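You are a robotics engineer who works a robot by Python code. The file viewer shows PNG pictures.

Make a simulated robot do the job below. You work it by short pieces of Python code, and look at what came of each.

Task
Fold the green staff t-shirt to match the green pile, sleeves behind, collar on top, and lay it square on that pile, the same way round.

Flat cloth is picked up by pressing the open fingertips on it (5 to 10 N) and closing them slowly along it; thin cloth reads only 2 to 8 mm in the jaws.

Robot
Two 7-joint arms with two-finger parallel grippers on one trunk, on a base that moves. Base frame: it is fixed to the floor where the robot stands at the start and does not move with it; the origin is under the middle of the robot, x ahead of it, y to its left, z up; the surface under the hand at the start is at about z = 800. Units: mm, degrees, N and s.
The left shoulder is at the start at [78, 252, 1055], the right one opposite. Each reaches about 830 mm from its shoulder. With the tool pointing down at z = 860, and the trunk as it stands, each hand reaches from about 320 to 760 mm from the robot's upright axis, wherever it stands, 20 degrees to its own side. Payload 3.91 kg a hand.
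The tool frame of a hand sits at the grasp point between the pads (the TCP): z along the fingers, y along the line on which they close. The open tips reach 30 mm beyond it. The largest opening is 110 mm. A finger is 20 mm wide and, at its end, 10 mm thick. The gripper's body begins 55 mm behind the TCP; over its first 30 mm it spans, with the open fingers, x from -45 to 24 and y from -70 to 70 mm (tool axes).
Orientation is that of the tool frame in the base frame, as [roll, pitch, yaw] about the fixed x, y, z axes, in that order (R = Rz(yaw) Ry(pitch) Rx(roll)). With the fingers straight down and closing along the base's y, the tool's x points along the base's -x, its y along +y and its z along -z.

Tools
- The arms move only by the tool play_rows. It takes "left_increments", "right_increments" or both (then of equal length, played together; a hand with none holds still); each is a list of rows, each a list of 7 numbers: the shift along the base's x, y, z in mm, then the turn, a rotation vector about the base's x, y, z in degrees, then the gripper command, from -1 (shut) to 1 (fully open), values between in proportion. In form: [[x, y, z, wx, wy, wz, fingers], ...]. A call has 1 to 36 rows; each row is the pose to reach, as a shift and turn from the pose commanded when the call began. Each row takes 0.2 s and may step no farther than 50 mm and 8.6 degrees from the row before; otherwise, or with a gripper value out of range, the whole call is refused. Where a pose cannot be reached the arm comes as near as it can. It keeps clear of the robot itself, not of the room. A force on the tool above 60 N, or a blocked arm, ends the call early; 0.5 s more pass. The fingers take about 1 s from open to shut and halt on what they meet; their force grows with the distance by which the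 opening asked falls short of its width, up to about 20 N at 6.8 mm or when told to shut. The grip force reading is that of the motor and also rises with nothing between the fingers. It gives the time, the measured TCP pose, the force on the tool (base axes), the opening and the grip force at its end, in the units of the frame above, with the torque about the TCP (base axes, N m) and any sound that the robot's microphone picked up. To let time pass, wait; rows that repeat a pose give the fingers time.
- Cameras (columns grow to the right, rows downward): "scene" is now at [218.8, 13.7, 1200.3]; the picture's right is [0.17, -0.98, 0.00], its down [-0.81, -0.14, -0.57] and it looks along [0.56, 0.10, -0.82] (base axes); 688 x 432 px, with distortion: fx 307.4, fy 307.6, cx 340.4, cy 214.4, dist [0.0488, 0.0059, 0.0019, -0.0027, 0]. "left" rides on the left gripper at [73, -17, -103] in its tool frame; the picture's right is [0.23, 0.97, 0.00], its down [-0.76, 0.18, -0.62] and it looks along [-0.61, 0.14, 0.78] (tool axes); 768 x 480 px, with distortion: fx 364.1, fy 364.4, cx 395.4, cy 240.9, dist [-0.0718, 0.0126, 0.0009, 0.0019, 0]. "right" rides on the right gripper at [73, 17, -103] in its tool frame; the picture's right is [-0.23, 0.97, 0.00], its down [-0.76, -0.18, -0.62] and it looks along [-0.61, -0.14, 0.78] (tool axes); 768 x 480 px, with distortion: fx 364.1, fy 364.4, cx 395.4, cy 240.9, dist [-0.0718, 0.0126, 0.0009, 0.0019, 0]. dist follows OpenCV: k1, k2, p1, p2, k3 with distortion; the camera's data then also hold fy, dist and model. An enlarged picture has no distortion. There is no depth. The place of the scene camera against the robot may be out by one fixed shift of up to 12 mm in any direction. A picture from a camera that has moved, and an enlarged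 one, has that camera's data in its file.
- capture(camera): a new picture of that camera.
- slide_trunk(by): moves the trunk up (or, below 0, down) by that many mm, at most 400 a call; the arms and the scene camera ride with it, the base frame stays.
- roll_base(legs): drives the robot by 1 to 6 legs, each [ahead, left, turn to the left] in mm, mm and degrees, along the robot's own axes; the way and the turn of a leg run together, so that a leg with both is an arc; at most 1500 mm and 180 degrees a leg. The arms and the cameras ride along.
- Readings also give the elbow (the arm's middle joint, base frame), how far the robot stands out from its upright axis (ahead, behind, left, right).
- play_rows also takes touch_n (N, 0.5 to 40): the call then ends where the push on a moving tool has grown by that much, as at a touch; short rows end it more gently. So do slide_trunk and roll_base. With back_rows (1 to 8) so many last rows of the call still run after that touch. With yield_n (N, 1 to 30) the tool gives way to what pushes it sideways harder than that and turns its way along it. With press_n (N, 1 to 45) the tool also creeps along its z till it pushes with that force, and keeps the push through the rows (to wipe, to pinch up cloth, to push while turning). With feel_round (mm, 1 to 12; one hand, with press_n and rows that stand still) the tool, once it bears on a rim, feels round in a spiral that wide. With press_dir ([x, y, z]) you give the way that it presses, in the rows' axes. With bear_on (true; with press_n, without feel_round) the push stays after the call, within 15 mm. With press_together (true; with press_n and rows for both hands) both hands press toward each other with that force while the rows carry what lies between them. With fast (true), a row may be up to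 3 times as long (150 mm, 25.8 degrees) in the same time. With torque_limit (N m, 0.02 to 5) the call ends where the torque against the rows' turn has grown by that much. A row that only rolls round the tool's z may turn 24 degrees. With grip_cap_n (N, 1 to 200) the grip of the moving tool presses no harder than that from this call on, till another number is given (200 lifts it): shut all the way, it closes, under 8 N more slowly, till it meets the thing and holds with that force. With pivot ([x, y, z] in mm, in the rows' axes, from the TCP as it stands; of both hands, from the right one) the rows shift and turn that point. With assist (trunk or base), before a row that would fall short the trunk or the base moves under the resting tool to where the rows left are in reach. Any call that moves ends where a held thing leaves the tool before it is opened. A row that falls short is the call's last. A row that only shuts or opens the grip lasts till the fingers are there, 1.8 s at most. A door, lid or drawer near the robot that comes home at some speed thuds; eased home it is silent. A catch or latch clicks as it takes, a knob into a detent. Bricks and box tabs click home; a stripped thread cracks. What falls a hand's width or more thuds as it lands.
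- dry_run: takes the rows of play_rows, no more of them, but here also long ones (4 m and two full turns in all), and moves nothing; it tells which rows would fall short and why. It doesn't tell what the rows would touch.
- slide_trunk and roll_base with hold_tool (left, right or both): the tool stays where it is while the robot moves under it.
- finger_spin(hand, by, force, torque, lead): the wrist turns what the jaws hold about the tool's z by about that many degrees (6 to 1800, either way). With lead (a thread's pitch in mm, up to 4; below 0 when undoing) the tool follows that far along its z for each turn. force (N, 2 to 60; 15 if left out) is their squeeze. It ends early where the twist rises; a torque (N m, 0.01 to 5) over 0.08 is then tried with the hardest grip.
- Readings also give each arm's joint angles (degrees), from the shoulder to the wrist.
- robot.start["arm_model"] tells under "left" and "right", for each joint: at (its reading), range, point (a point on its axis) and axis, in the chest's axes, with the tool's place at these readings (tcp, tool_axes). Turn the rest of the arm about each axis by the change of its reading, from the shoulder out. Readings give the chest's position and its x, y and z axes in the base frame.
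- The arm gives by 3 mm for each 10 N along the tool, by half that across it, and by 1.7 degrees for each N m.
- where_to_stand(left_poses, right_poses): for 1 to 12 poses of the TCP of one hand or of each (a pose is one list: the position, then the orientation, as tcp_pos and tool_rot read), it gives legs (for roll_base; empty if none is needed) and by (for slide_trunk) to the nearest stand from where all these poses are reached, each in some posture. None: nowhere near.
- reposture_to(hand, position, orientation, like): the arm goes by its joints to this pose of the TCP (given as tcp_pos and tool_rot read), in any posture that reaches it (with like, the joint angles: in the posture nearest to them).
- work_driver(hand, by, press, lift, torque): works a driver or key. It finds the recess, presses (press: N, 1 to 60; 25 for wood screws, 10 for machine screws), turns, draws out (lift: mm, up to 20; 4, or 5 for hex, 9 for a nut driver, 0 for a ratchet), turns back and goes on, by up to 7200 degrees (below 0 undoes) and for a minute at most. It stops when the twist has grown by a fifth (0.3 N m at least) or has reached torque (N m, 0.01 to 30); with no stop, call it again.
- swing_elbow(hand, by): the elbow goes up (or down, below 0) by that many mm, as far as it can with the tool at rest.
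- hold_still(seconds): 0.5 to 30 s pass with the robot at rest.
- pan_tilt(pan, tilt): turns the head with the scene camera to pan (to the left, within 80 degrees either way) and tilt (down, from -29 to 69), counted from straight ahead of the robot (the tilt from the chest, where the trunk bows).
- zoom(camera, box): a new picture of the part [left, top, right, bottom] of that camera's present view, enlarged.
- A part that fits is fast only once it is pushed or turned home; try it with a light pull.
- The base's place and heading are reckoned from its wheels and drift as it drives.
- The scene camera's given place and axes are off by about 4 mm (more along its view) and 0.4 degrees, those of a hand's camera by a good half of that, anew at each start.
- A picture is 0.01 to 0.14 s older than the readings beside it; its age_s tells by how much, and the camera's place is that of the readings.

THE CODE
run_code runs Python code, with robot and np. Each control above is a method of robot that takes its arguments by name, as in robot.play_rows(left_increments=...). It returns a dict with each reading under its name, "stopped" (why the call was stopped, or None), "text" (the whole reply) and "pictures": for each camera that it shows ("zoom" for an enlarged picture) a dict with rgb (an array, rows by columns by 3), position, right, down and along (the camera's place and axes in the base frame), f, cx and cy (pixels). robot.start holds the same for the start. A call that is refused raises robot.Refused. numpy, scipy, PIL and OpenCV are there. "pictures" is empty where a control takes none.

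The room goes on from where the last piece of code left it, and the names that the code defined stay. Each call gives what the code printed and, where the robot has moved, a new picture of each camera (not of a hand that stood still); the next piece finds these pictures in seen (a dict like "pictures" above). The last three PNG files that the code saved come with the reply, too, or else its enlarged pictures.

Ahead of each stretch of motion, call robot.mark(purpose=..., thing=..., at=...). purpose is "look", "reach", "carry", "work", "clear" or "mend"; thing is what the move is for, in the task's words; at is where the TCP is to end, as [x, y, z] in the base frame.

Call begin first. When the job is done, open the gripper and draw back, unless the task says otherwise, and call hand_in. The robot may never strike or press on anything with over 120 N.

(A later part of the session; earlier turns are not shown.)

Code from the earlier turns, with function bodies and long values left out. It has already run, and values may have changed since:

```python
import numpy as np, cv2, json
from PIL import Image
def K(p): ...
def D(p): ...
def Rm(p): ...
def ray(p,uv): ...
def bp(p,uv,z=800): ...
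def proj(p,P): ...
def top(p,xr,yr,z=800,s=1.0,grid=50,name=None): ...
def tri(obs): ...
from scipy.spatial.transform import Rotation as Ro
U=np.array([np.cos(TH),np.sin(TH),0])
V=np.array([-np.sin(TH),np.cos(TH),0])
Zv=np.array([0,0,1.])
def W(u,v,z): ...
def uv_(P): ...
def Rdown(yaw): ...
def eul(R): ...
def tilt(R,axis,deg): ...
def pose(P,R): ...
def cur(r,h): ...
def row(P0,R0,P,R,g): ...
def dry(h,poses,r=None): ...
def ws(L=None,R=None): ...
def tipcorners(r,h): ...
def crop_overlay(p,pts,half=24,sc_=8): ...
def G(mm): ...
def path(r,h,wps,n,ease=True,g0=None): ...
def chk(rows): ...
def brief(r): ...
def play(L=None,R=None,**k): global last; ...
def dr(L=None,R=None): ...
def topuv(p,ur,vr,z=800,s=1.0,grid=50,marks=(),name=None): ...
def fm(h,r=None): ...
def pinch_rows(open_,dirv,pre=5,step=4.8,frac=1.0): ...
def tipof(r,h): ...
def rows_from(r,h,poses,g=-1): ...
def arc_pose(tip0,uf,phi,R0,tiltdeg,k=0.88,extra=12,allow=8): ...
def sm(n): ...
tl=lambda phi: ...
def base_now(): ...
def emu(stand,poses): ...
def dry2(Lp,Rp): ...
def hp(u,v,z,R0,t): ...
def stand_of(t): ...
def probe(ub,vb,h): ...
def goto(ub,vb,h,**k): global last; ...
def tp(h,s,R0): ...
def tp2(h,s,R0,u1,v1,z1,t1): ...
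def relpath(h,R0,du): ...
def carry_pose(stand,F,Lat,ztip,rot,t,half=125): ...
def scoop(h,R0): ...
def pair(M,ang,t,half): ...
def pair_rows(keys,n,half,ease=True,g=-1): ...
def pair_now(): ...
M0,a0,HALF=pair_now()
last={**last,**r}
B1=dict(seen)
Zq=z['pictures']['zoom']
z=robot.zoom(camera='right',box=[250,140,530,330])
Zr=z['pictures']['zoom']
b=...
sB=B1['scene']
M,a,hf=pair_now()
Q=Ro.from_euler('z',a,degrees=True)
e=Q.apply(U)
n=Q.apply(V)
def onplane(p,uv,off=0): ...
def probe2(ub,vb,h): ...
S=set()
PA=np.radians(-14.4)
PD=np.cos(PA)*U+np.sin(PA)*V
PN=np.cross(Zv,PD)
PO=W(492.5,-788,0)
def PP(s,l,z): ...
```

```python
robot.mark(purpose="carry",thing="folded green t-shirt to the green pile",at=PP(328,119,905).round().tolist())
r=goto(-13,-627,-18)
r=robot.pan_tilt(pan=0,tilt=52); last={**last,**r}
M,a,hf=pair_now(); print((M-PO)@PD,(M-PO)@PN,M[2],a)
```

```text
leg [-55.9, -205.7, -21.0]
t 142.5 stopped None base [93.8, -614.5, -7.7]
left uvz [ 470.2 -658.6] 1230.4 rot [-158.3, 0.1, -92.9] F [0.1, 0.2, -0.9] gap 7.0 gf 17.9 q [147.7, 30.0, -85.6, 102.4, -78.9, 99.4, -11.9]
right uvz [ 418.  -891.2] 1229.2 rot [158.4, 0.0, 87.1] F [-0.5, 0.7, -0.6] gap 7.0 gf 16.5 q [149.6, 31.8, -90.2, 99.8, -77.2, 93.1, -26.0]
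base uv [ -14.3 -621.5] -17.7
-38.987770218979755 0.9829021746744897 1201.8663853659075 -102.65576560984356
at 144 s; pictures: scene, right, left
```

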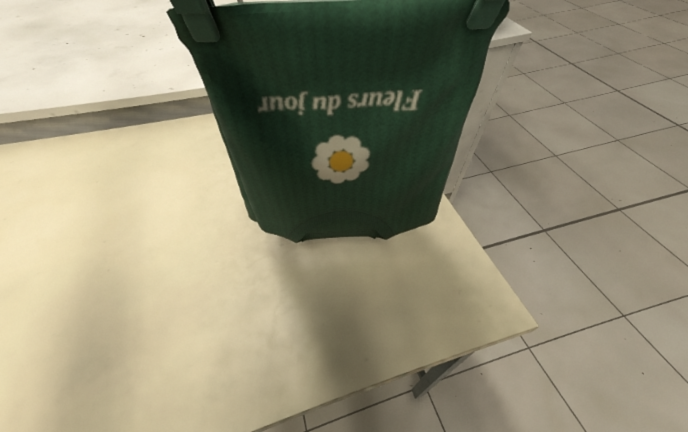

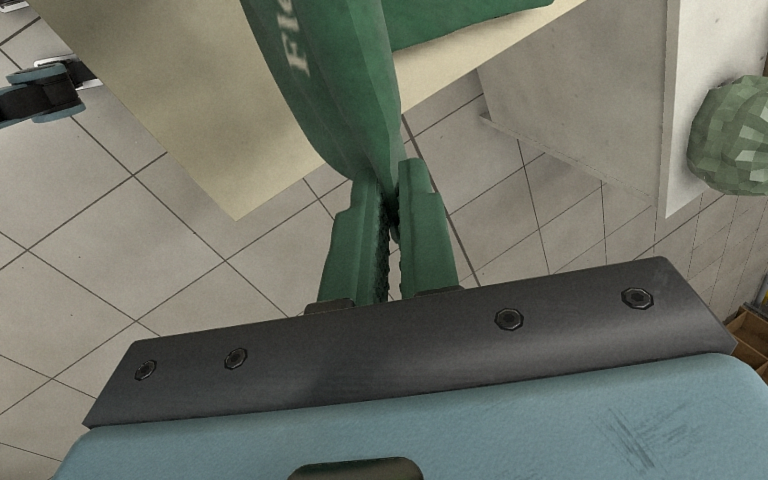

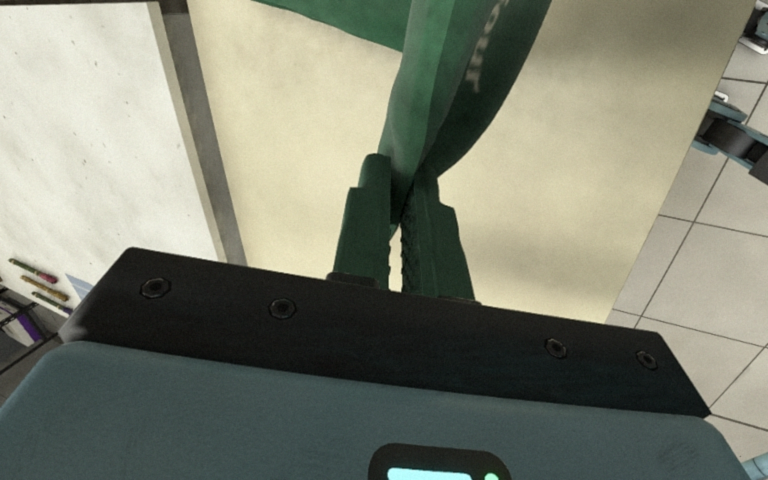

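```python
B2=dict(seen)
def sl(P): P=np.atleast_2d(P)-PO; return np.c_[P@PD,P@PN].round(1).tolist()
for zz in (845,852):
    print(zz,'left edge',sl(bp(B2['left'],[(252,1),(330,25),(403,51)],zz)),'right edge',sl(bp(B2['right'],[(393,51),(470,28),(549,6),(554,0)],zz)))
print('table near-right corner',uv_(bp(B2['scene'],[(538,327)],795)).round(),uv_(bp(B2['right'],[(236,220)],795)).round())
print('right edge',uv_(bp(B2['scene'],[(447,198),(487,255)],795)).round(),uv_(bp(B2['right'],[(402,115),(585,0)],795)).round())
print('front edge',uv_(bp(B2['scene'],[(250,431),(400,375)],795)).round())
z=robot.zoom(camera='scene',box=[235,170,455,280]);Zs=z['pictures']['zoom'];Image.fromarray(np.clip(Zs['rgb']*1.5,0,255).astype(np.uint8)).save('z1.png')
print('earlier right edge',uv_(bp(B1['scene'],[(366,110),(450,172),(536,236)],795)).round())
Q=Ro.from_euler('z',a,degrees=True); e=Q.apply(U); n=Q.apply(V)
for off in (-15,0): print(off,onplane(B2['scene'],[(297,240),(386,238),(263,232),(436,221),(341,160),(208,100),(472,100)],off).tolist())
```

```text
845 left edge [[321.7, 145.8], [193.0, 142.7], [83.9, 142.8]] right edge [[96.5, -134.0], [210.6, -133.3], [341.7, -133.0], [350.3, -126.9]]
852 left edge [[316.1, 144.4], [189.1, 141.4], [81.6, 141.5]] right edge [[94.0, -132.8], [206.6, -132.1], [335.7, -131.7], [344.2, -125.8]]
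table near-right corner [[  231. -1042.]] [[  235. -1036.]]
right edge [[  522. -1045.]
 [  371. -1044.]] [[  539. -1044.]
 [  899. -1044.]]
front edge [[ 235. -576.]
 [ 232. -798.]]
earlier right edge [[  998. -1042.]
 [  624. -1047.]
 [  376. -1045.]]
-15 [[-77.0, -321.0], [76.0, -335.0], [-127.0, -290.0], [154.0, -295.0], [-3.0, -149.0], [-134.0, -62.0], [138.0, -76.0]]
0 [[-79.0, -343.0], [81.0, -358.0], [-132.0, -311.0], [164.0, -316.0], [-2.0, -163.0], [-140.0, -71.0], [147.0, -86.0]]
at 144 s; pictures: z1.png
```

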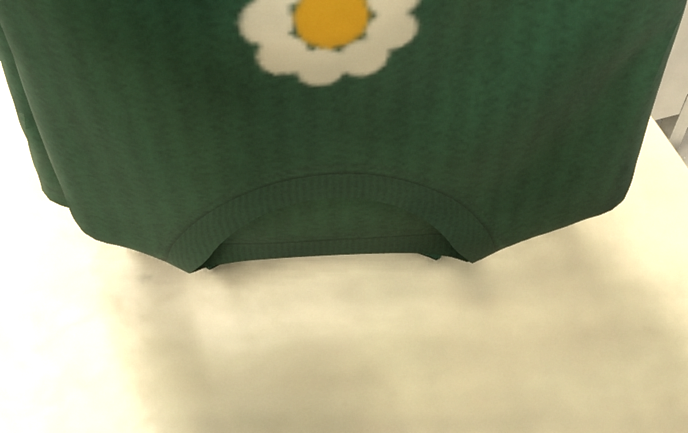

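```python
print('bottom tips',sl(bp(Zs,[(210,268),(438,259)],798)))
M,a,hf=pair_now(); LAT=8
keys=[(0,M,a,-22),(0.35,PP(-35,LAT,1140),-104.4,-21),(0.62,PP(20,LAT,1131),-104.4,-18),(1,PP(100,LAT,1070),-104.4,-12)]
L,R=pair_rows(keys,20,HALF)
if dr(L,R): r=play(L,R)
```

```text
bottom tips [[-5.0, 76.8], [-6.8, -68.0]]
L step (np.float64(16.8), np.float64(0.8))
R step (np.float64(16.8), np.float64(0.8))
every row is in reach
t 148.8 stopped None base [93.7, -614.6, -7.8]
left uvz [ 614.5 -688.2] 1099.0 rot [-167.9, -0.1, -94.4] F [0.0, 0.1, -0.5] gap 7.0 gf 18.1 q [130.5, 22.2, -92.9, 73.6, -86.8, 89.9, -35.4]
right uvz [ 555.4 -918.5] 1099.2 rot [167.7, -0.1, 85.8] F [-0.4, 0.6, -0.6] gap 6.8 gf 16.7 q [132.3, 17.4, -97.0, 67.3, -82.8, 86.3, -44.0]
>> ["left joints allow a turn about the tool's z of: [130.0, -210.0]", "right joints allow a turn about the tool's z of: [220.0, -120.0]"]
at 149 s; pictures: scene, right, left
```

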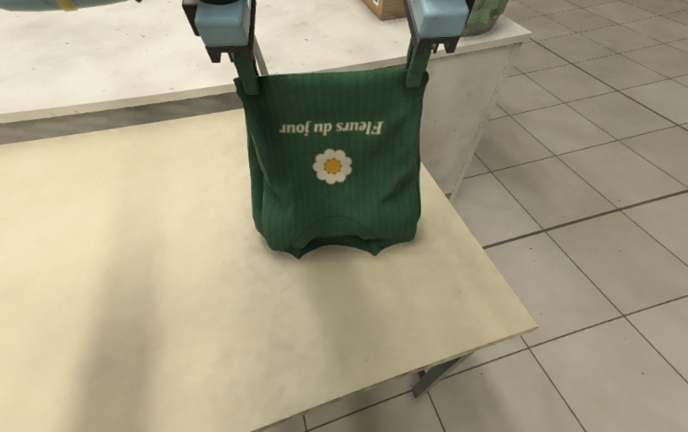

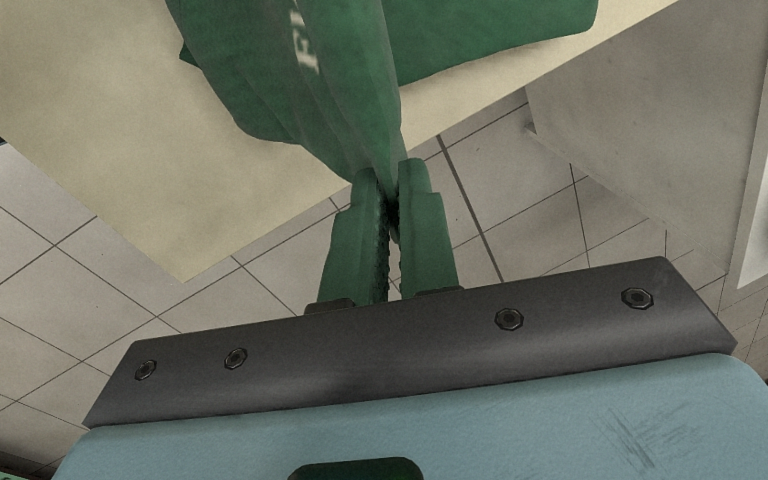

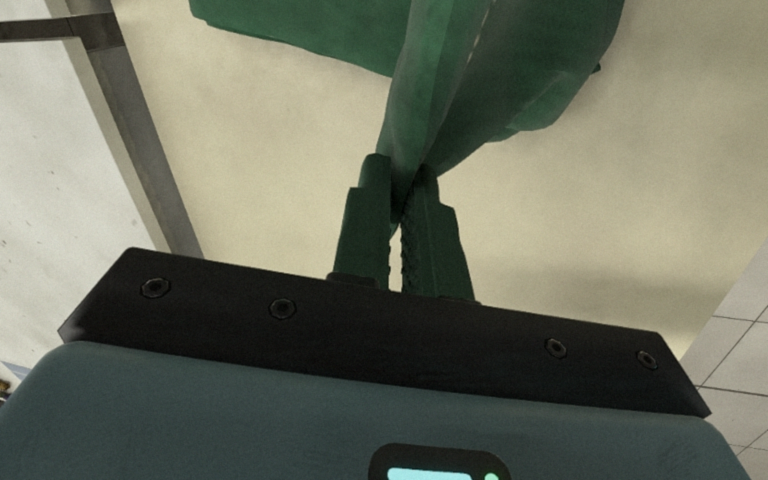

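```python
z=robot.zoom(camera='scene',box=[235,150,445,280]);Zs=z['pictures']['zoom'];Image.fromarray(np.clip(Zs['rgb']*1.6,0,255).astype(np.uint8)).save('z1.png')
z=robot.zoom(camera='left',box=[400,0,660,180]);Image.fromarray(np.clip(z['pictures']['zoom']['rgb']*1.7,0,255).astype(np.uint8)).save('z2.png')
z=robot.zoom(camera='right',box=[150,0,420,180]);Image.fromarray(np.clip(z['pictures']['zoom']['rgb']*1.6,0,255).astype(np.uint8)).save('z3.png')
```

```text
at 149 s; pictures: z1.png, z2.png, z3.png
```

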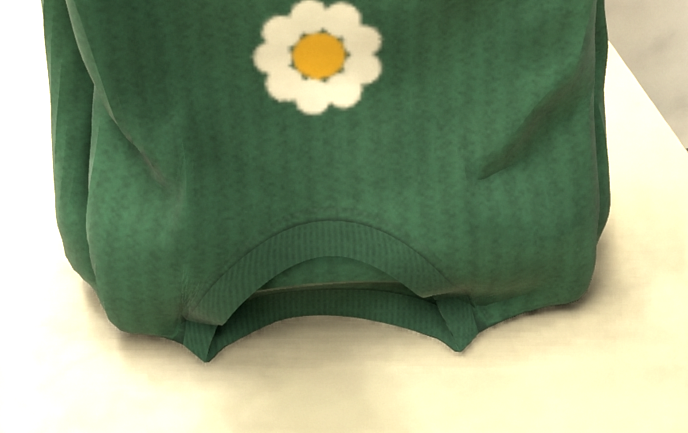

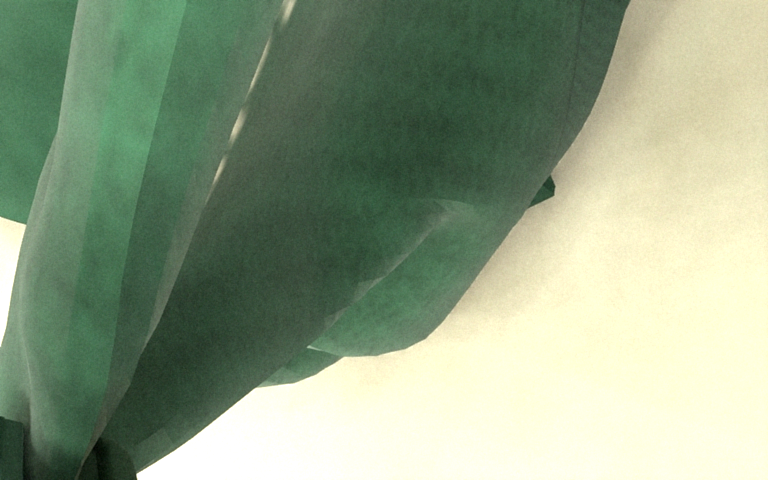

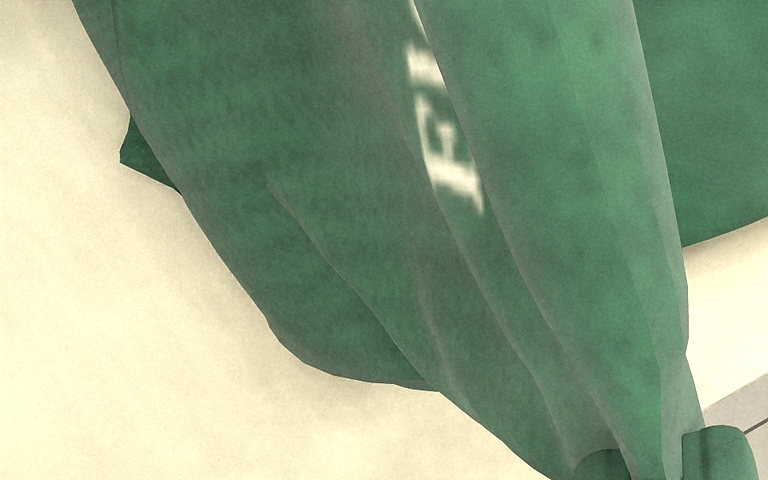

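```python
r=goto(222,-640,-18,hold_tool='both')
M,a,hf=pair_now(); print(sl(M),M[2],a,hf)
keys=[(0,M,a,-12),(0.5,PP(205,LAT,985),-104.4,-4),(1,PP(290,LAT,905),-104.4,5)]
L,R=pair_rows(keys,16,HALF)
if r['stopped'] is None and dr(L,R): r=play(L,R)
```

```text
leg [230.8, 54.7, -0.2]
t 154.4 stopped None base [332.5, -598.4, -7.9]
left uvz [ 614.4 -687.3] 1099.3 rot [-168.1, 0.0, -94.4] F [-0.2, 0.0, -0.5] gap 7.0 gf 18.6 q [138.1, 28.5, -88.7, 122.2, -78.1, 91.0, 7.3]
right uvz [ 555.1 -917.9] 1099.2 rot [168.0, -0.2, 85.7] F [-0.3, 0.3, -0.3] gap 6.8 gf 17.0 q [142.3, 44.2, -94.5, 126.7, -77.3, 87.6, -11.6]
base uv [ 223.5 -647. ] -17.9
[[99.2, 8.8]] 1069.9002406006148 -104.3956499782463 118.9954825204816
L step (np.float64(20.4), np.float64(1.3))
R step (np.float64(20.4), np.float64(1.3))
every row is in reach
t 158.6 stopped None base [332.6, -598.4, -7.9]
left uvz [ 807.6 -737.6] 934.5 rot [174.9, -0.2, -94.3] F [-0.8, 0.0, -0.1] gap 7.0 gf 18.1 q [115.4, 15.3, -96.7, 66.6, -82.7, 86.9, -35.5]
right uvz [ 747.7 -967.9] 934.6 rot [-174.9, -0.1, 85.6] F [-0.6, 0.4, -0.2] gap 6.8 gf 17.0 q [118.2, 20.5, -102.0, 66.4, -79.4, 85.0, -49.0]
>> ["left joints allow a turn about the tool's z of: [130.0, -210.0]", "right joints allow a turn about the tool's z of: [230.0, -120.0]"]
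at 159 s; pictures: scene, right, left
```

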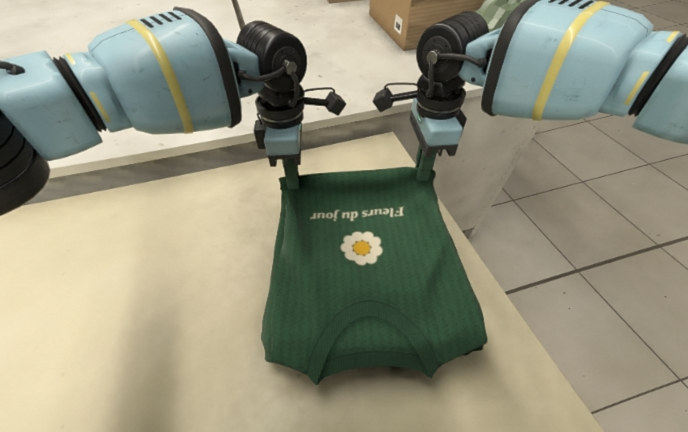

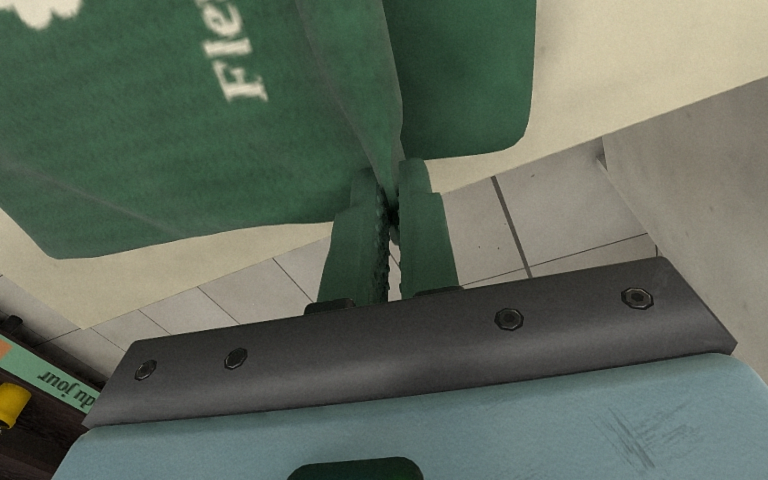

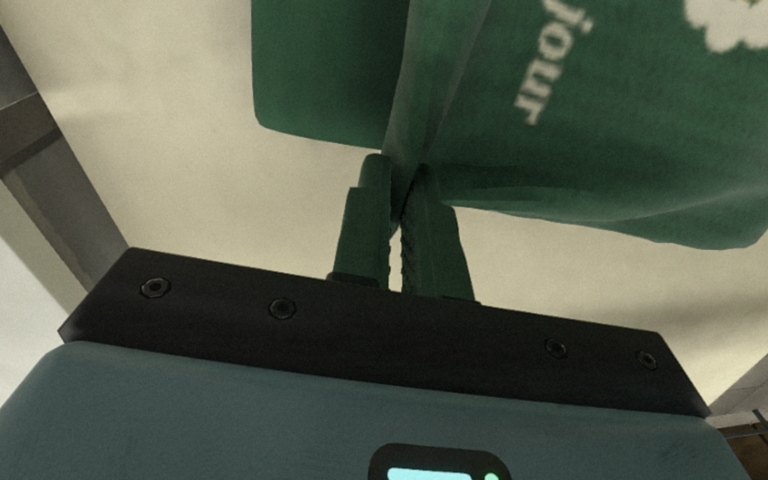

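```python
B3=dict(seen)
for zz in (845,852):
    print(zz,'L far edge',sl(bp(B3['left'],[(251,5),(254,100)],zz)),'L side',sl(bp(B3['left'],[(275,131),(378,149)],zz)))
    print(zz,'R far edge',sl(bp(B3['right'],[(537,5),(530,115)],zz)),'R side',sl(bp(B3['right'],[(500,151),(430,159)],zz)))
print('packet tips',[ (zz,sl(bp(B3['scene'],[(317,385),(433,377)],zz))) for zz in (830,845)])
print('packet shoulders',[ (zz,sl(bp(B3['scene'],[(266,361),(262,338),(487,341)],zz))) for zz in (850,865)])
def topsl(p,z,s=1.5,name=None,sr=(-100,430),lr=(-220,220)):
    ss=np.arange(sr[1],sr[0],-1/s); ls=np.arange(lr[1],lr[0],-1/s); Lg,Sg=np.meshgrid(ls,ss)
    P=PO+Sg.ravel()[:,None]*PD+Lg.ravel()[:,None]*PN+z*Zv; uv=proj(p,P).astype(np.float32)
    im=cv2.remap(np.ascontiguousarray(p['rgb']),uv[:,0].reshape(Sg.shape),uv[:,1].reshape(Sg.shape),cv2.INTER_CUBIC)
    q=np.array([[(lr[1]-l)*s,(sr[1]-t)*s] for t,l in ((-3,78),(42,142),(351,142),(351,-133),(42,-133),(-3,-69))]).astype(np.int32)
    cv2.polylines(im,[q],True,(255,0,0),1)
    if name: Image.fromarray(im).save(name)
    return im
topsl(B3['scene'],860,name='t1.png')
z=robot.zoom(camera='scene',box=[240,270,510,410]);Zs=z['pictures']['zoom'];Image.fromarray(np.clip(Zs['rgb']*1.5,0,255).astype(np.uint8)).save('z1.png')
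```

```text
845 L far edge [[360.5, 83.9], [358.4, 127.0]] L side [[347.2, 141.9], [290.4, 142.1]]
845 R far edge [[357.6, -66.5], [353.6, -116.7]] R side [[337.2, -134.4], [298.4, -132.3]]
852 L far edge [[358.9, 82.8], [356.9, 124.3]] L side [[346.2, 138.7], [291.4, 138.9]]
852 R far edge [[356.1, -65.4], [352.2, -113.8]] R side [[336.5, -130.8], [299.1, -128.8]]
packet tips [(830, [[-28.3, 88.9], [-28.2, -72.5]]), (845, [[-30.9, 88.0], [-30.7, -68.3]])]
packet shoulders [(850, [[1.8, 157.3], [32.5, 165.9], [9.4, -155.0]]), (865, [[-1.8, 154.2], [27.8, 162.6], [5.5, -148.0]])]
at 159 s; pictures: t1.png, z1.png
```

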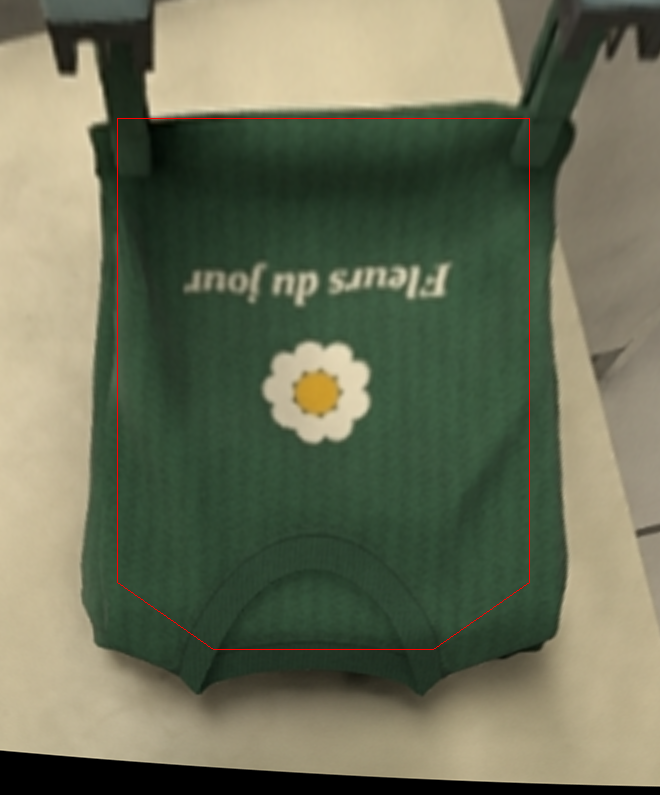

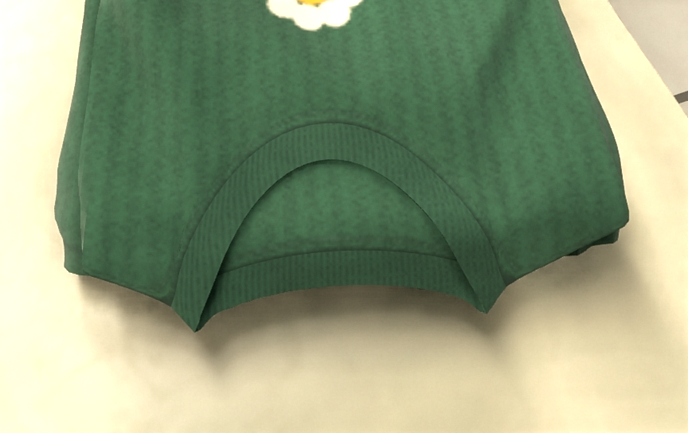

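```python
M,a,hf=pair_now()
for t1 in (16,13,10):
    keys=[(0,M,a,5),(0.6,PP(318,6.5,886),-104.4,t1*0.7),(1,PP(329,6,874),-104.4,t1)]
    L,R=pair_rows(keys,10,HALF)
    if dr(L,R): print(t1); r=play(L,R); break
B4={c:robot.capture(camera=c)['pictures'][c] for c in ('scene',)}
topsl(B4['scene'],872,name='t1.png')
z=robot.zoom(camera='scene',box=[240,250,510,390]);Zs=z['pictures']['zoom'];Image.fromarray(np.clip(Zs['rgb']*1.5,0,255).astype(np.uint8)).save('z1.png')
```

```text
L step (np.float64(7.2), np.float64(1.4))
R step (np.float64(7.3), np.float64(1.4))
right hand would fall short: row 10 (row 10: the arm is stretched; short by 6.0 mm and 1.0 degrees; the last pose is in reach with the trunk moved by -50.0 mm; with assist the robot looks for a place from which the rows are in reach)
L step (np.float64(7.0), np.float64(1.1))
R step (np.float64(7.1), np.float64(1.1))
every row is in reach
13
t 162.6 stopped None base [332.6, -598.4, -7.9]
left uvz [ 848.8 -750.6] 903.8 rot [167.2, 0.3, -94.4] F [-1.0, 0.2, 0.9] gap 7.1 gf 18.2 q [110.3, -1.9, -96.5, 26.5, -79.9, 94.0, -58.1]
right uvz [ 789.9 -980.5] 903.9 rot [-167.2, 0.2, 85.5] F [-1.1, 0.6, 0.3] gap 7.0 gf 17.3 q [111.1, 0.2, -101.8, 21.2, -76.7, 94.4, -72.8]
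>> ["left joints allow a turn about the tool's z of: [110.0, -230.0]", "right joints allow a turn about the tool's z of: [240.0, -100.0]"]
at 164 s; pictures: scene, right, left, t1.png, z1.png
```

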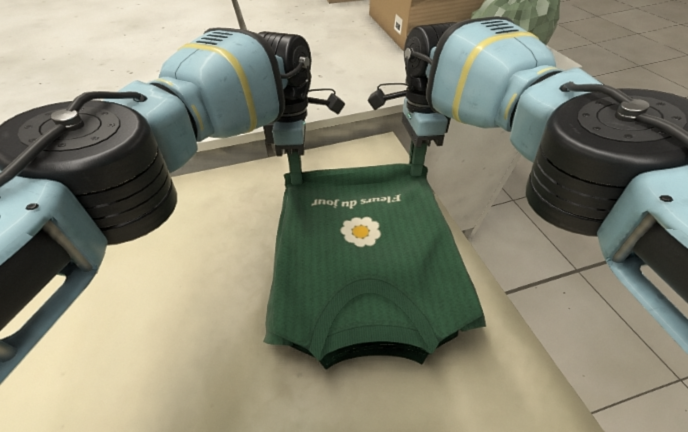

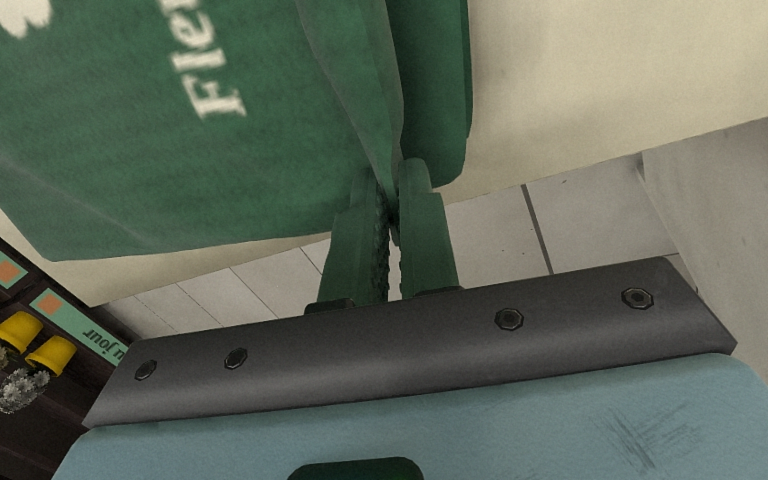

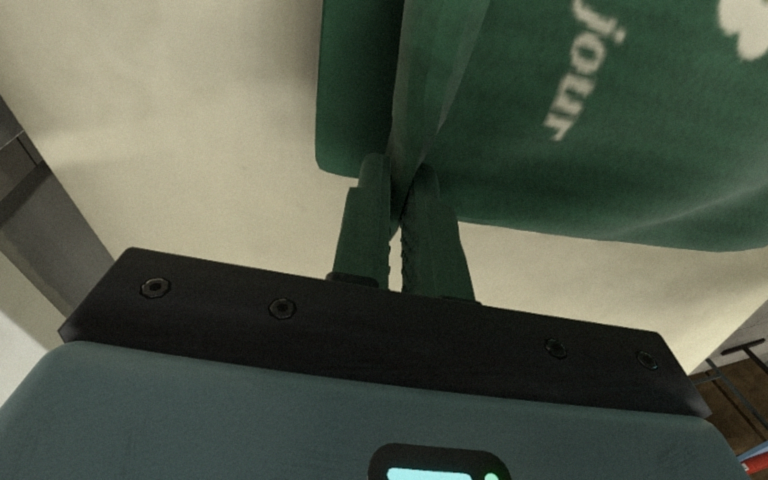

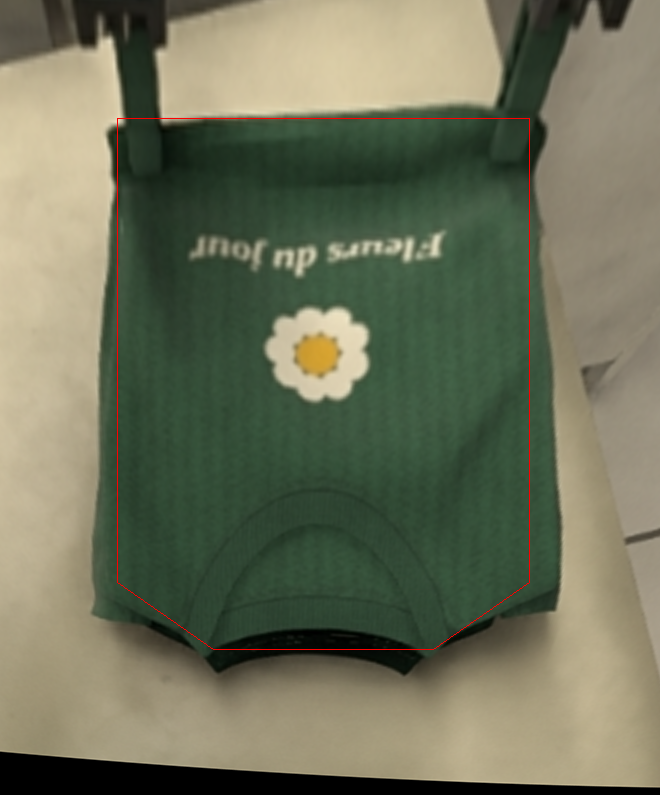

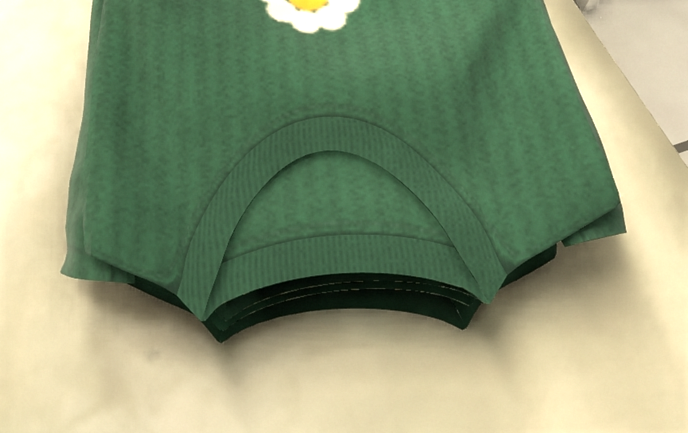

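```python
robot.mark(purpose="clear",thing="folded green t-shirt on the pile",at=PP(360,125,975).round().tolist())
M,a,hf=pair_now()
keys=[(0,M,a,13),(0.35,PP(342,6,878),a,3),(0.65,PP(362,6,893),a,-5),(1,PP(365,6,950),a,-8)]
n=16; gs=[G(x) for x in np.interp(np.arange(1,n+1)/n,[0,0.35,1],[8,38,40])]
L,R=pair_rows(keys,n,HALF,ease=False,g=gs)
if dr(L,R): r=play(L,R)
B5={c:robot.capture(camera=c)['pictures'][c] for c in ('scene','left','right')}
topsl(B5['scene'],872,name='t1.png')
z=robot.zoom(camera='scene',box=[230,150,510,385]);Zs=z['pictures']['zoom'];Image.fromarray(np.clip(Zs['rgb']*1.4,0,255).astype(np.uint8)).save('z1.png')
```

```text
L step (np.float64(13.5), np.float64(1.9))
R step (np.float64(13.5), np.float64(1.9))
every row is in reach
t 168.8 stopped None base [332.5, -598.3, -7.9]
left uvz [ 873.3 -756.3] 978.7 rot [-172.3, 0.0, -94.6] F [-0.2, 0.2, -0.1] gap 38.1 gf 0.0 q [120.2, 10.8, -98.7, 56.2, -87.2, 81.3, -41.3]
right uvz [ 814.4 -987.1] 979.5 rot [171.9, 0.0, 85.7] F [-0.4, 0.2, -0.2] gap 41.0 gf 0.0 q [121.3, 16.2, -101.2, 56.0, -84.4, 79.1, -54.2]
>> ["left joints allow a turn about the tool's z of: [130.0, -210.0]", "right joints allow a turn about the tool's z of: [230.0, -110.0]"]
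at 169 s; pictures: scene, right, left, t1.png, z1.png
```

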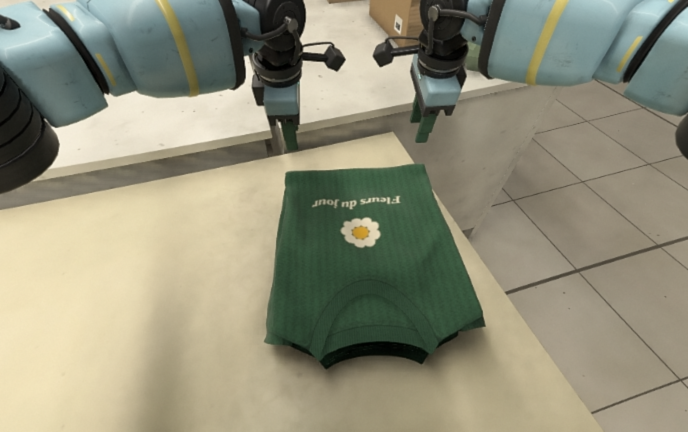

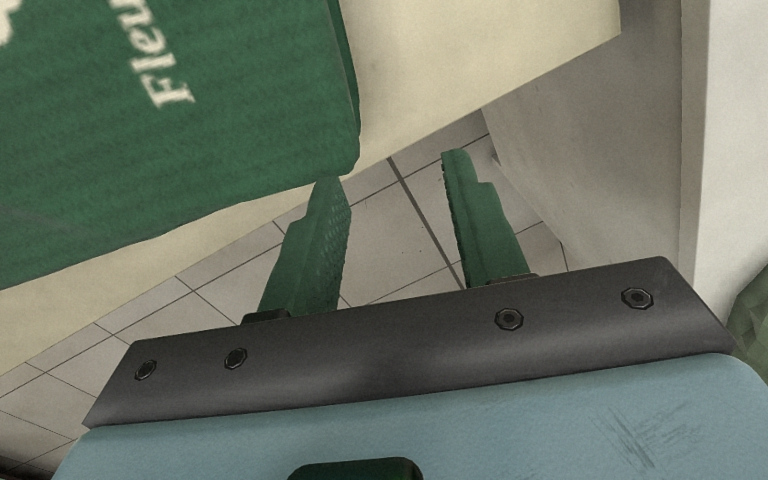

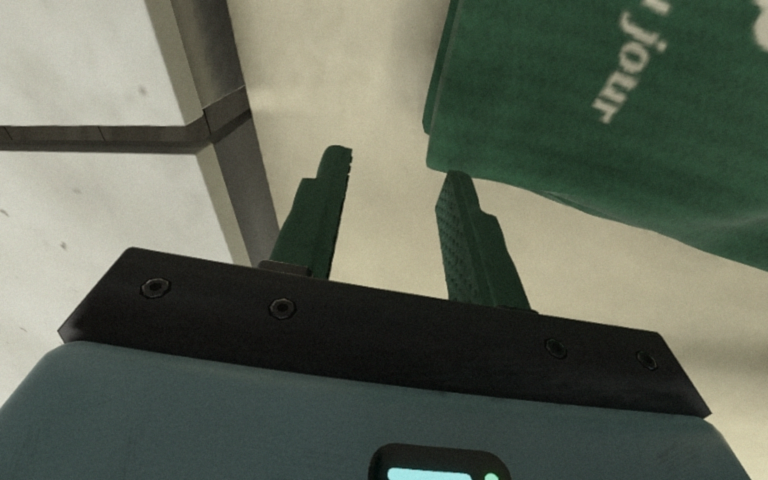

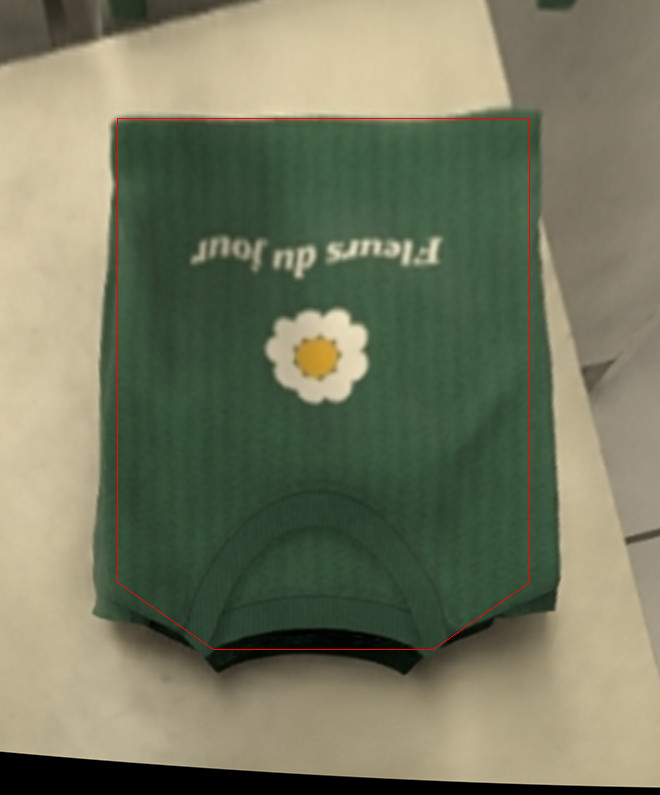

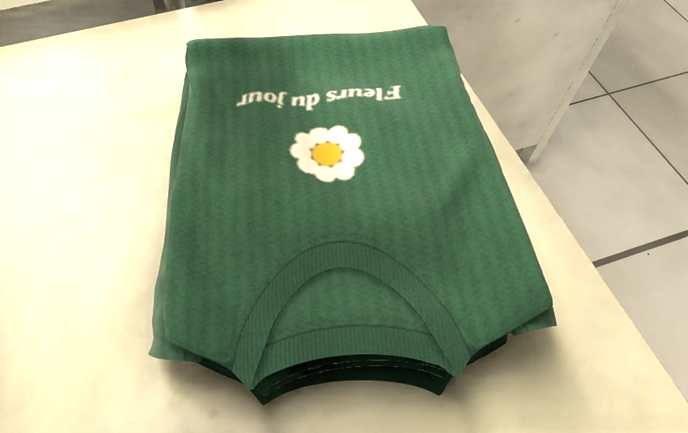

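```python
print('top height',tri([(B5['scene'],(401,200)),(B5['right'],(190,100))]),tri([(B5['scene'],(312,207)),(B5['left'],(603,122))]))
robot.mark(purpose="clear",thing="folded green t-shirt on the pile",at=PP(90,190,990).round().tolist())
ps=pair(PP(90,5,960),-104.4,0,185)
L=path(last,'left',[(1,ps[0][0],ps[0][1],45)],12);R=path(last,'right',[(1,ps[1][0],ps[1][1],45)],12)
if dr(L,R): r=play(L,R)
B6={c:robot.capture(camera=c)['pictures'][c] for c in ('scene','left','right')}
Image.fromarray(np.hstack([topsl(B6['left'],860,s=1.4),topsl(B6['right'],860,s=1.4)])).save('t1.png')
```

```text
top height (array([ 881.3, -785.9,  865.1]), [2.2, 2.2]) (array([ 887.4, -615.5,  866.1]), [2.5, 2.5])
L step (np.float64(28.9), np.float64(0.8))
R step (np.float64(29.0), np.float64(0.8))
every row is in reach
t 172.3 stopped None base [332.6, -598.3, -7.9]
left uvz [ 626.9 -626.8] 991.3 rot [-179.8, 0.0, -94.4] F [0.2, -0.1, 0.2] gap 44.0 gf 0.2 q [127.1, 39.8, -98.8, 126.8, -83.1, 83.7, -0.7]
right uvz [ 534.3 -985.3] 989.9 rot [-179.8, -0.2, 85.6] F [-0.3, 0.2, -0.3] gap 44.0 gf 0.2 q [131.6, 54.5, -105.4, 125.7, -82.7, 83.1, -24.1]
>> ["left joints allow a turn about the tool's z of: [170.0, -170.0]", "right joints allow a turn about the tool's z of: [200.0, -140.0]"]
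at 172 s; pictures: scene, right, left, t1.png
```

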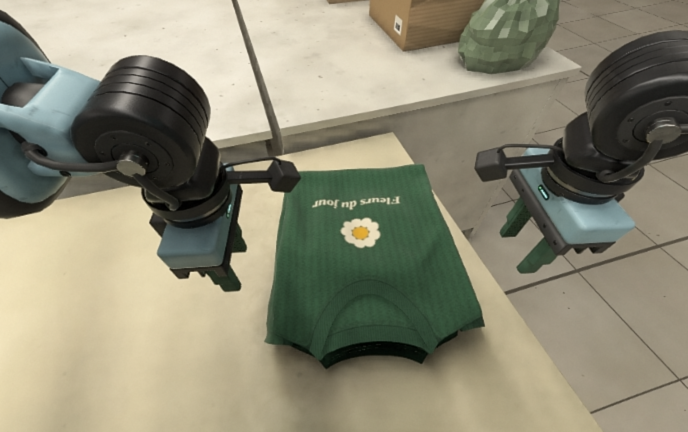

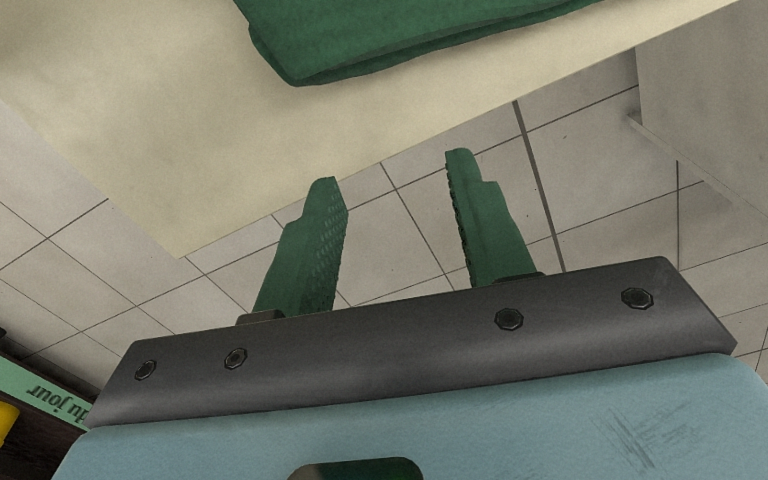

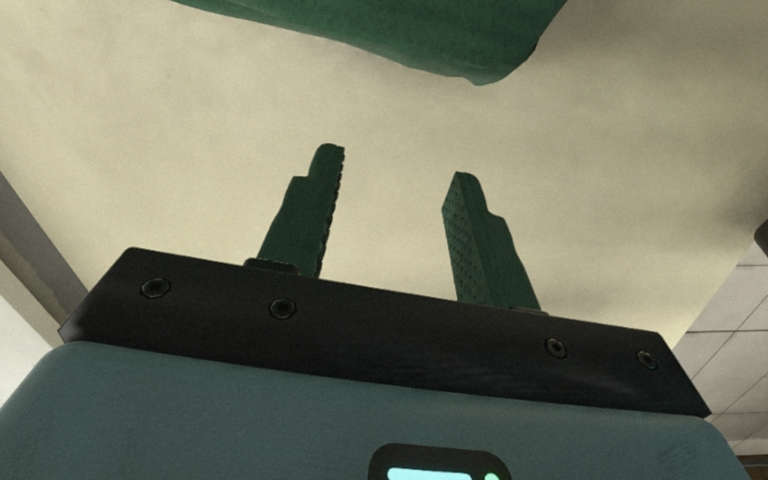

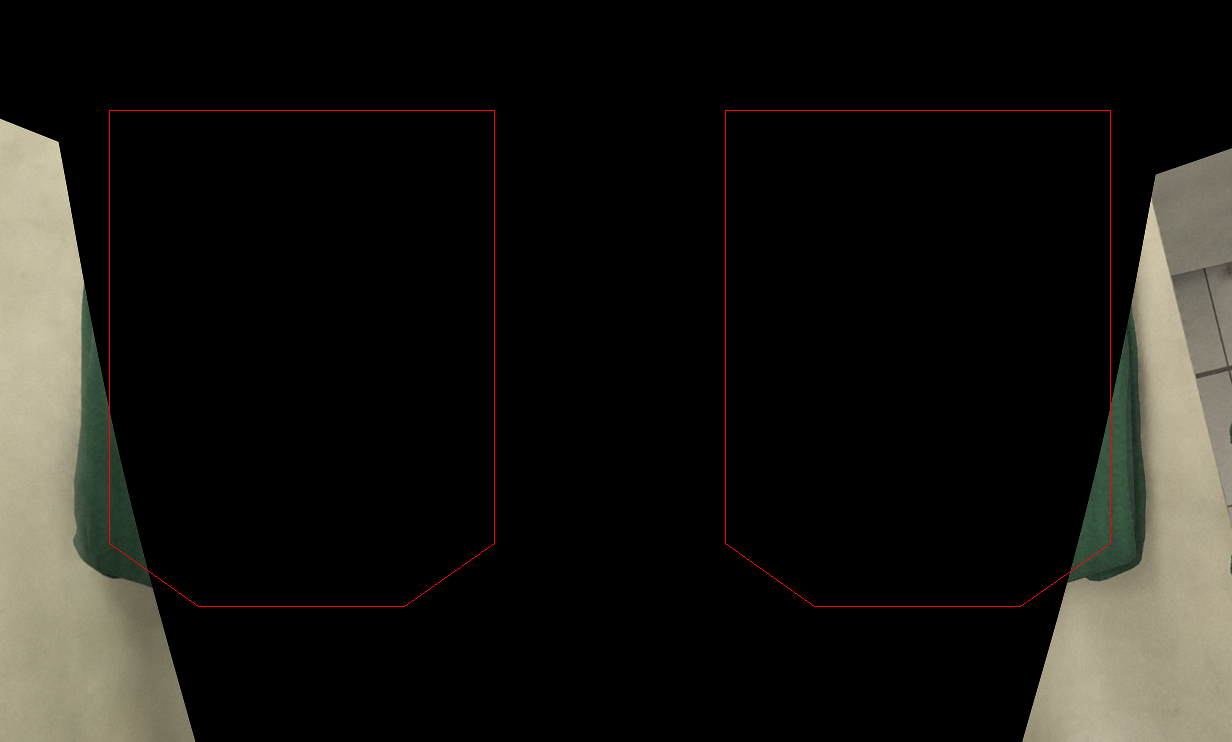

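```python
robot.mark(purpose="mend",thing="folded green t-shirt, sides that overhang the pile",at=PP(115,120,889).round().tolist())
RLp,RRp=ps[0][1],ps[1][1]
L=path(last,'left',[(0.6,PP(113,174,925),RLp,90),(1,PP(115,172,889),RLp,90)],10)
R=path(last,'right',[(0.6,PP(113,-168,922),RRp,90),(1,PP(115,-165,886.5),RRp,90)],10)
if dr(L,R):
    r=play(L,R)
    L=path(last,'left',[(1,PP(115,140,889),RLp,90)],8,ease=False)
    R=path(last,'right',[(1,PP(115,-131,886.5),RRp,90)],8,ease=False)
    r=play(L,R,touch_n=7)
z=robot.zoom(camera='scene',box=[215,150,535,385]);Zs=z['pictures']['zoom'];Image.fromarray(np.clip(Zs['rgb']*1.4,0,255).astype(np.uint8)).save('z1.png')
```

```text
L step (np.float64(14.1), np.float64(0.0))
R step (np.float64(14.3), np.float64(0.1))
every row is in reach
t 174.8 stopped None base [332.6, -598.4, -7.9]
left uvz [ 646.2 -649.8] 889.0 rot [179.9, 0.1, -94.5] F [-0.1, 0.3, -0.1] gap 90.3 gf 0.0 q [117.0, 34.6, -106.1, 118.9, -95.9, 76.2, -1.7]
right uvz [ 563. -976.] 886.2 rot [180.0, 0.1, 85.6] F [-0.4, 0.1, -0.1] gap 90.1 gf 0.0 q [121.0, 47.7, -111.6, 118.8, -95.0, 73.1, -22.5]
>> ["left joints allow a turn about the tool's z of: [170.0, -170.0]", "right joints allow a turn about the tool's z of: [190.0, -150.0]"]
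t 176.9 stopped stopped in row 7 (left hand): the force on the tool changed by as much as was asked; the commanded pose now lies on the row's line, as far along as the tool got base [332.6, -598.3, -7.9]
left uvz [ 641.9 -666.5] 888.9 rot [179.8, 0.4, -94.5] F [0.5, 3.5, 0.5] gap 90.3 gf 0.1 q [116.5, 31.3, -105.3, 117.1, -95.4, 76.9, -0.3]
right uvz [ 568.  -957.9] 887.1 rot [-179.9, 0.5, 85.8] F [-0.3, -1.9, 1.0] gap 89.9 gf 0.1 q [120.5, 44.6, -110.7, 118.4, -94.9, 73.8, -19.9]
>> ["left joints allow a turn about the tool's z of: [170.0, -170.0]", "right joints allow a turn about the tool's z of: [190.0, -150.0]", "stopped in row 7 (left hand): the force on the tool changed by as much as was asked; the commanded pose now lies on the row's line, as far along as the tool got"]
at 177 s; pictures: scene, right, left, z1.png
```

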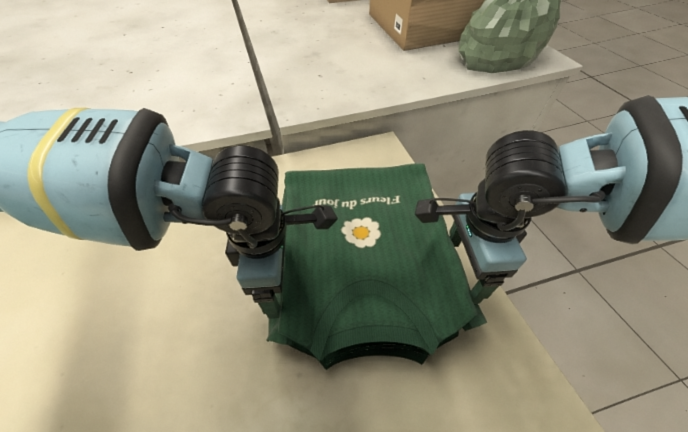

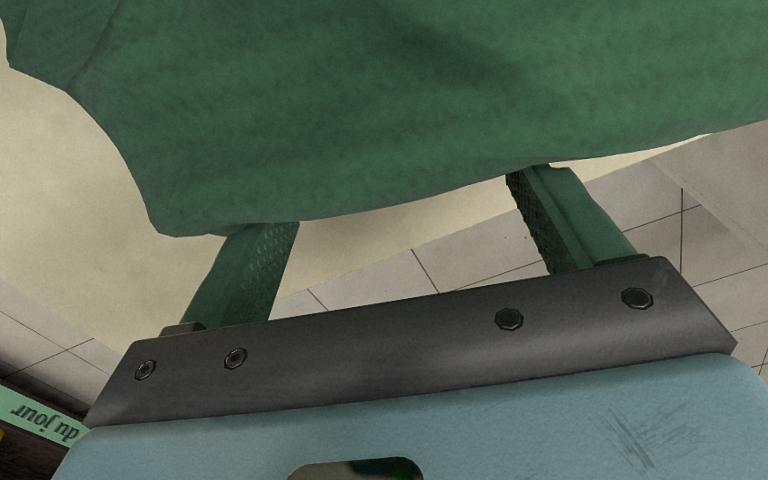

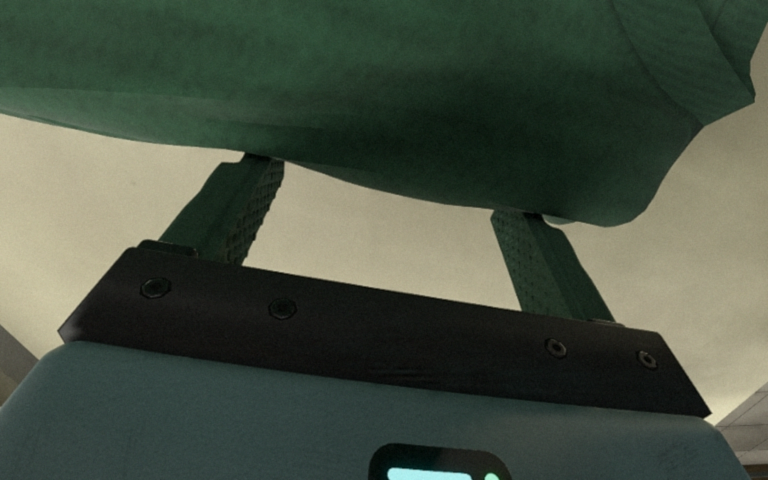

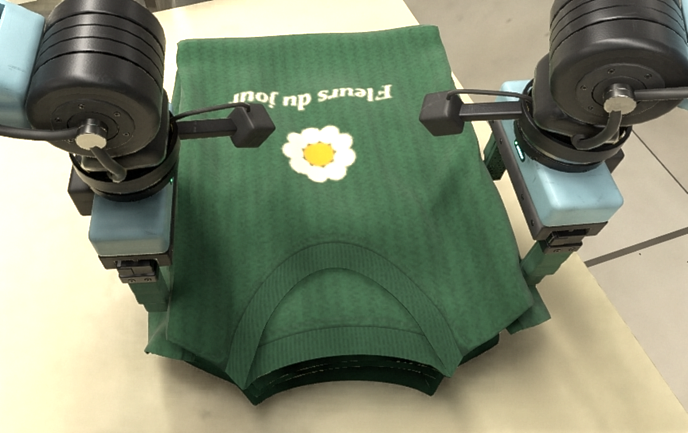

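```python
for h in ('left','right'):
    t=tipof(last,h); print(h,sl(t),round(t[2],1),last[h+'_force'],last[h+'_torque'])
B7={c:robot.capture(camera=c)['pictures'][c] for c in ('scene','left','right')}
print('pile bottom tips now',sl(bp(B7['scene'],[(327,369),(421,364)],798)),'before',sl(bp(B6['scene'],[(327,369),(421,364)],798)))
def crop(p,box,k=4): 
    return np.clip(cv2.resize(p['rgb'][box[1]:box[3],box[0]:box[2]],None,fx=k,fy=k,interpolation=cv2.INTER_CUBIC)*1.5,0,255).astype(np.uint8)
Image.fromarray(np.vstack([crop(B6['scene'],(240,270,510,385)),crop(B7['scene'],(240,270,510,385))])).save('c.png')
z=robot.zoom(camera='scene',box=[235,270,355,375]);Image.fromarray(np.clip(z['pictures']['zoom']['rgb']*1.7,0,255).astype(np.uint8)).save('z1.png')
z=robot.zoom(camera='scene',box=[410,250,530,355]);Image.fromarray(np.clip(z['pictures']['zoom']['rgb']*1.7,0,255).astype(np.uint8)).save('z2.png')
```

```text
left [[114.4, 155.1]] 858.9 [0.5, 3.5, 0.5] [0.08, 0.02, -0.1]
right [[115.3, -146.0]] 857.1 [-0.3, -1.9, 1.0] [-0.07, -0.04, 0.06]
pile bottom tips now [[-2.8, 75.5], [-4.5, -67.5]] before [[-3.7, 75.5], [-5.3, -68.4]]
at 177 s; pictures: c.png, z1.png, z2.png
```

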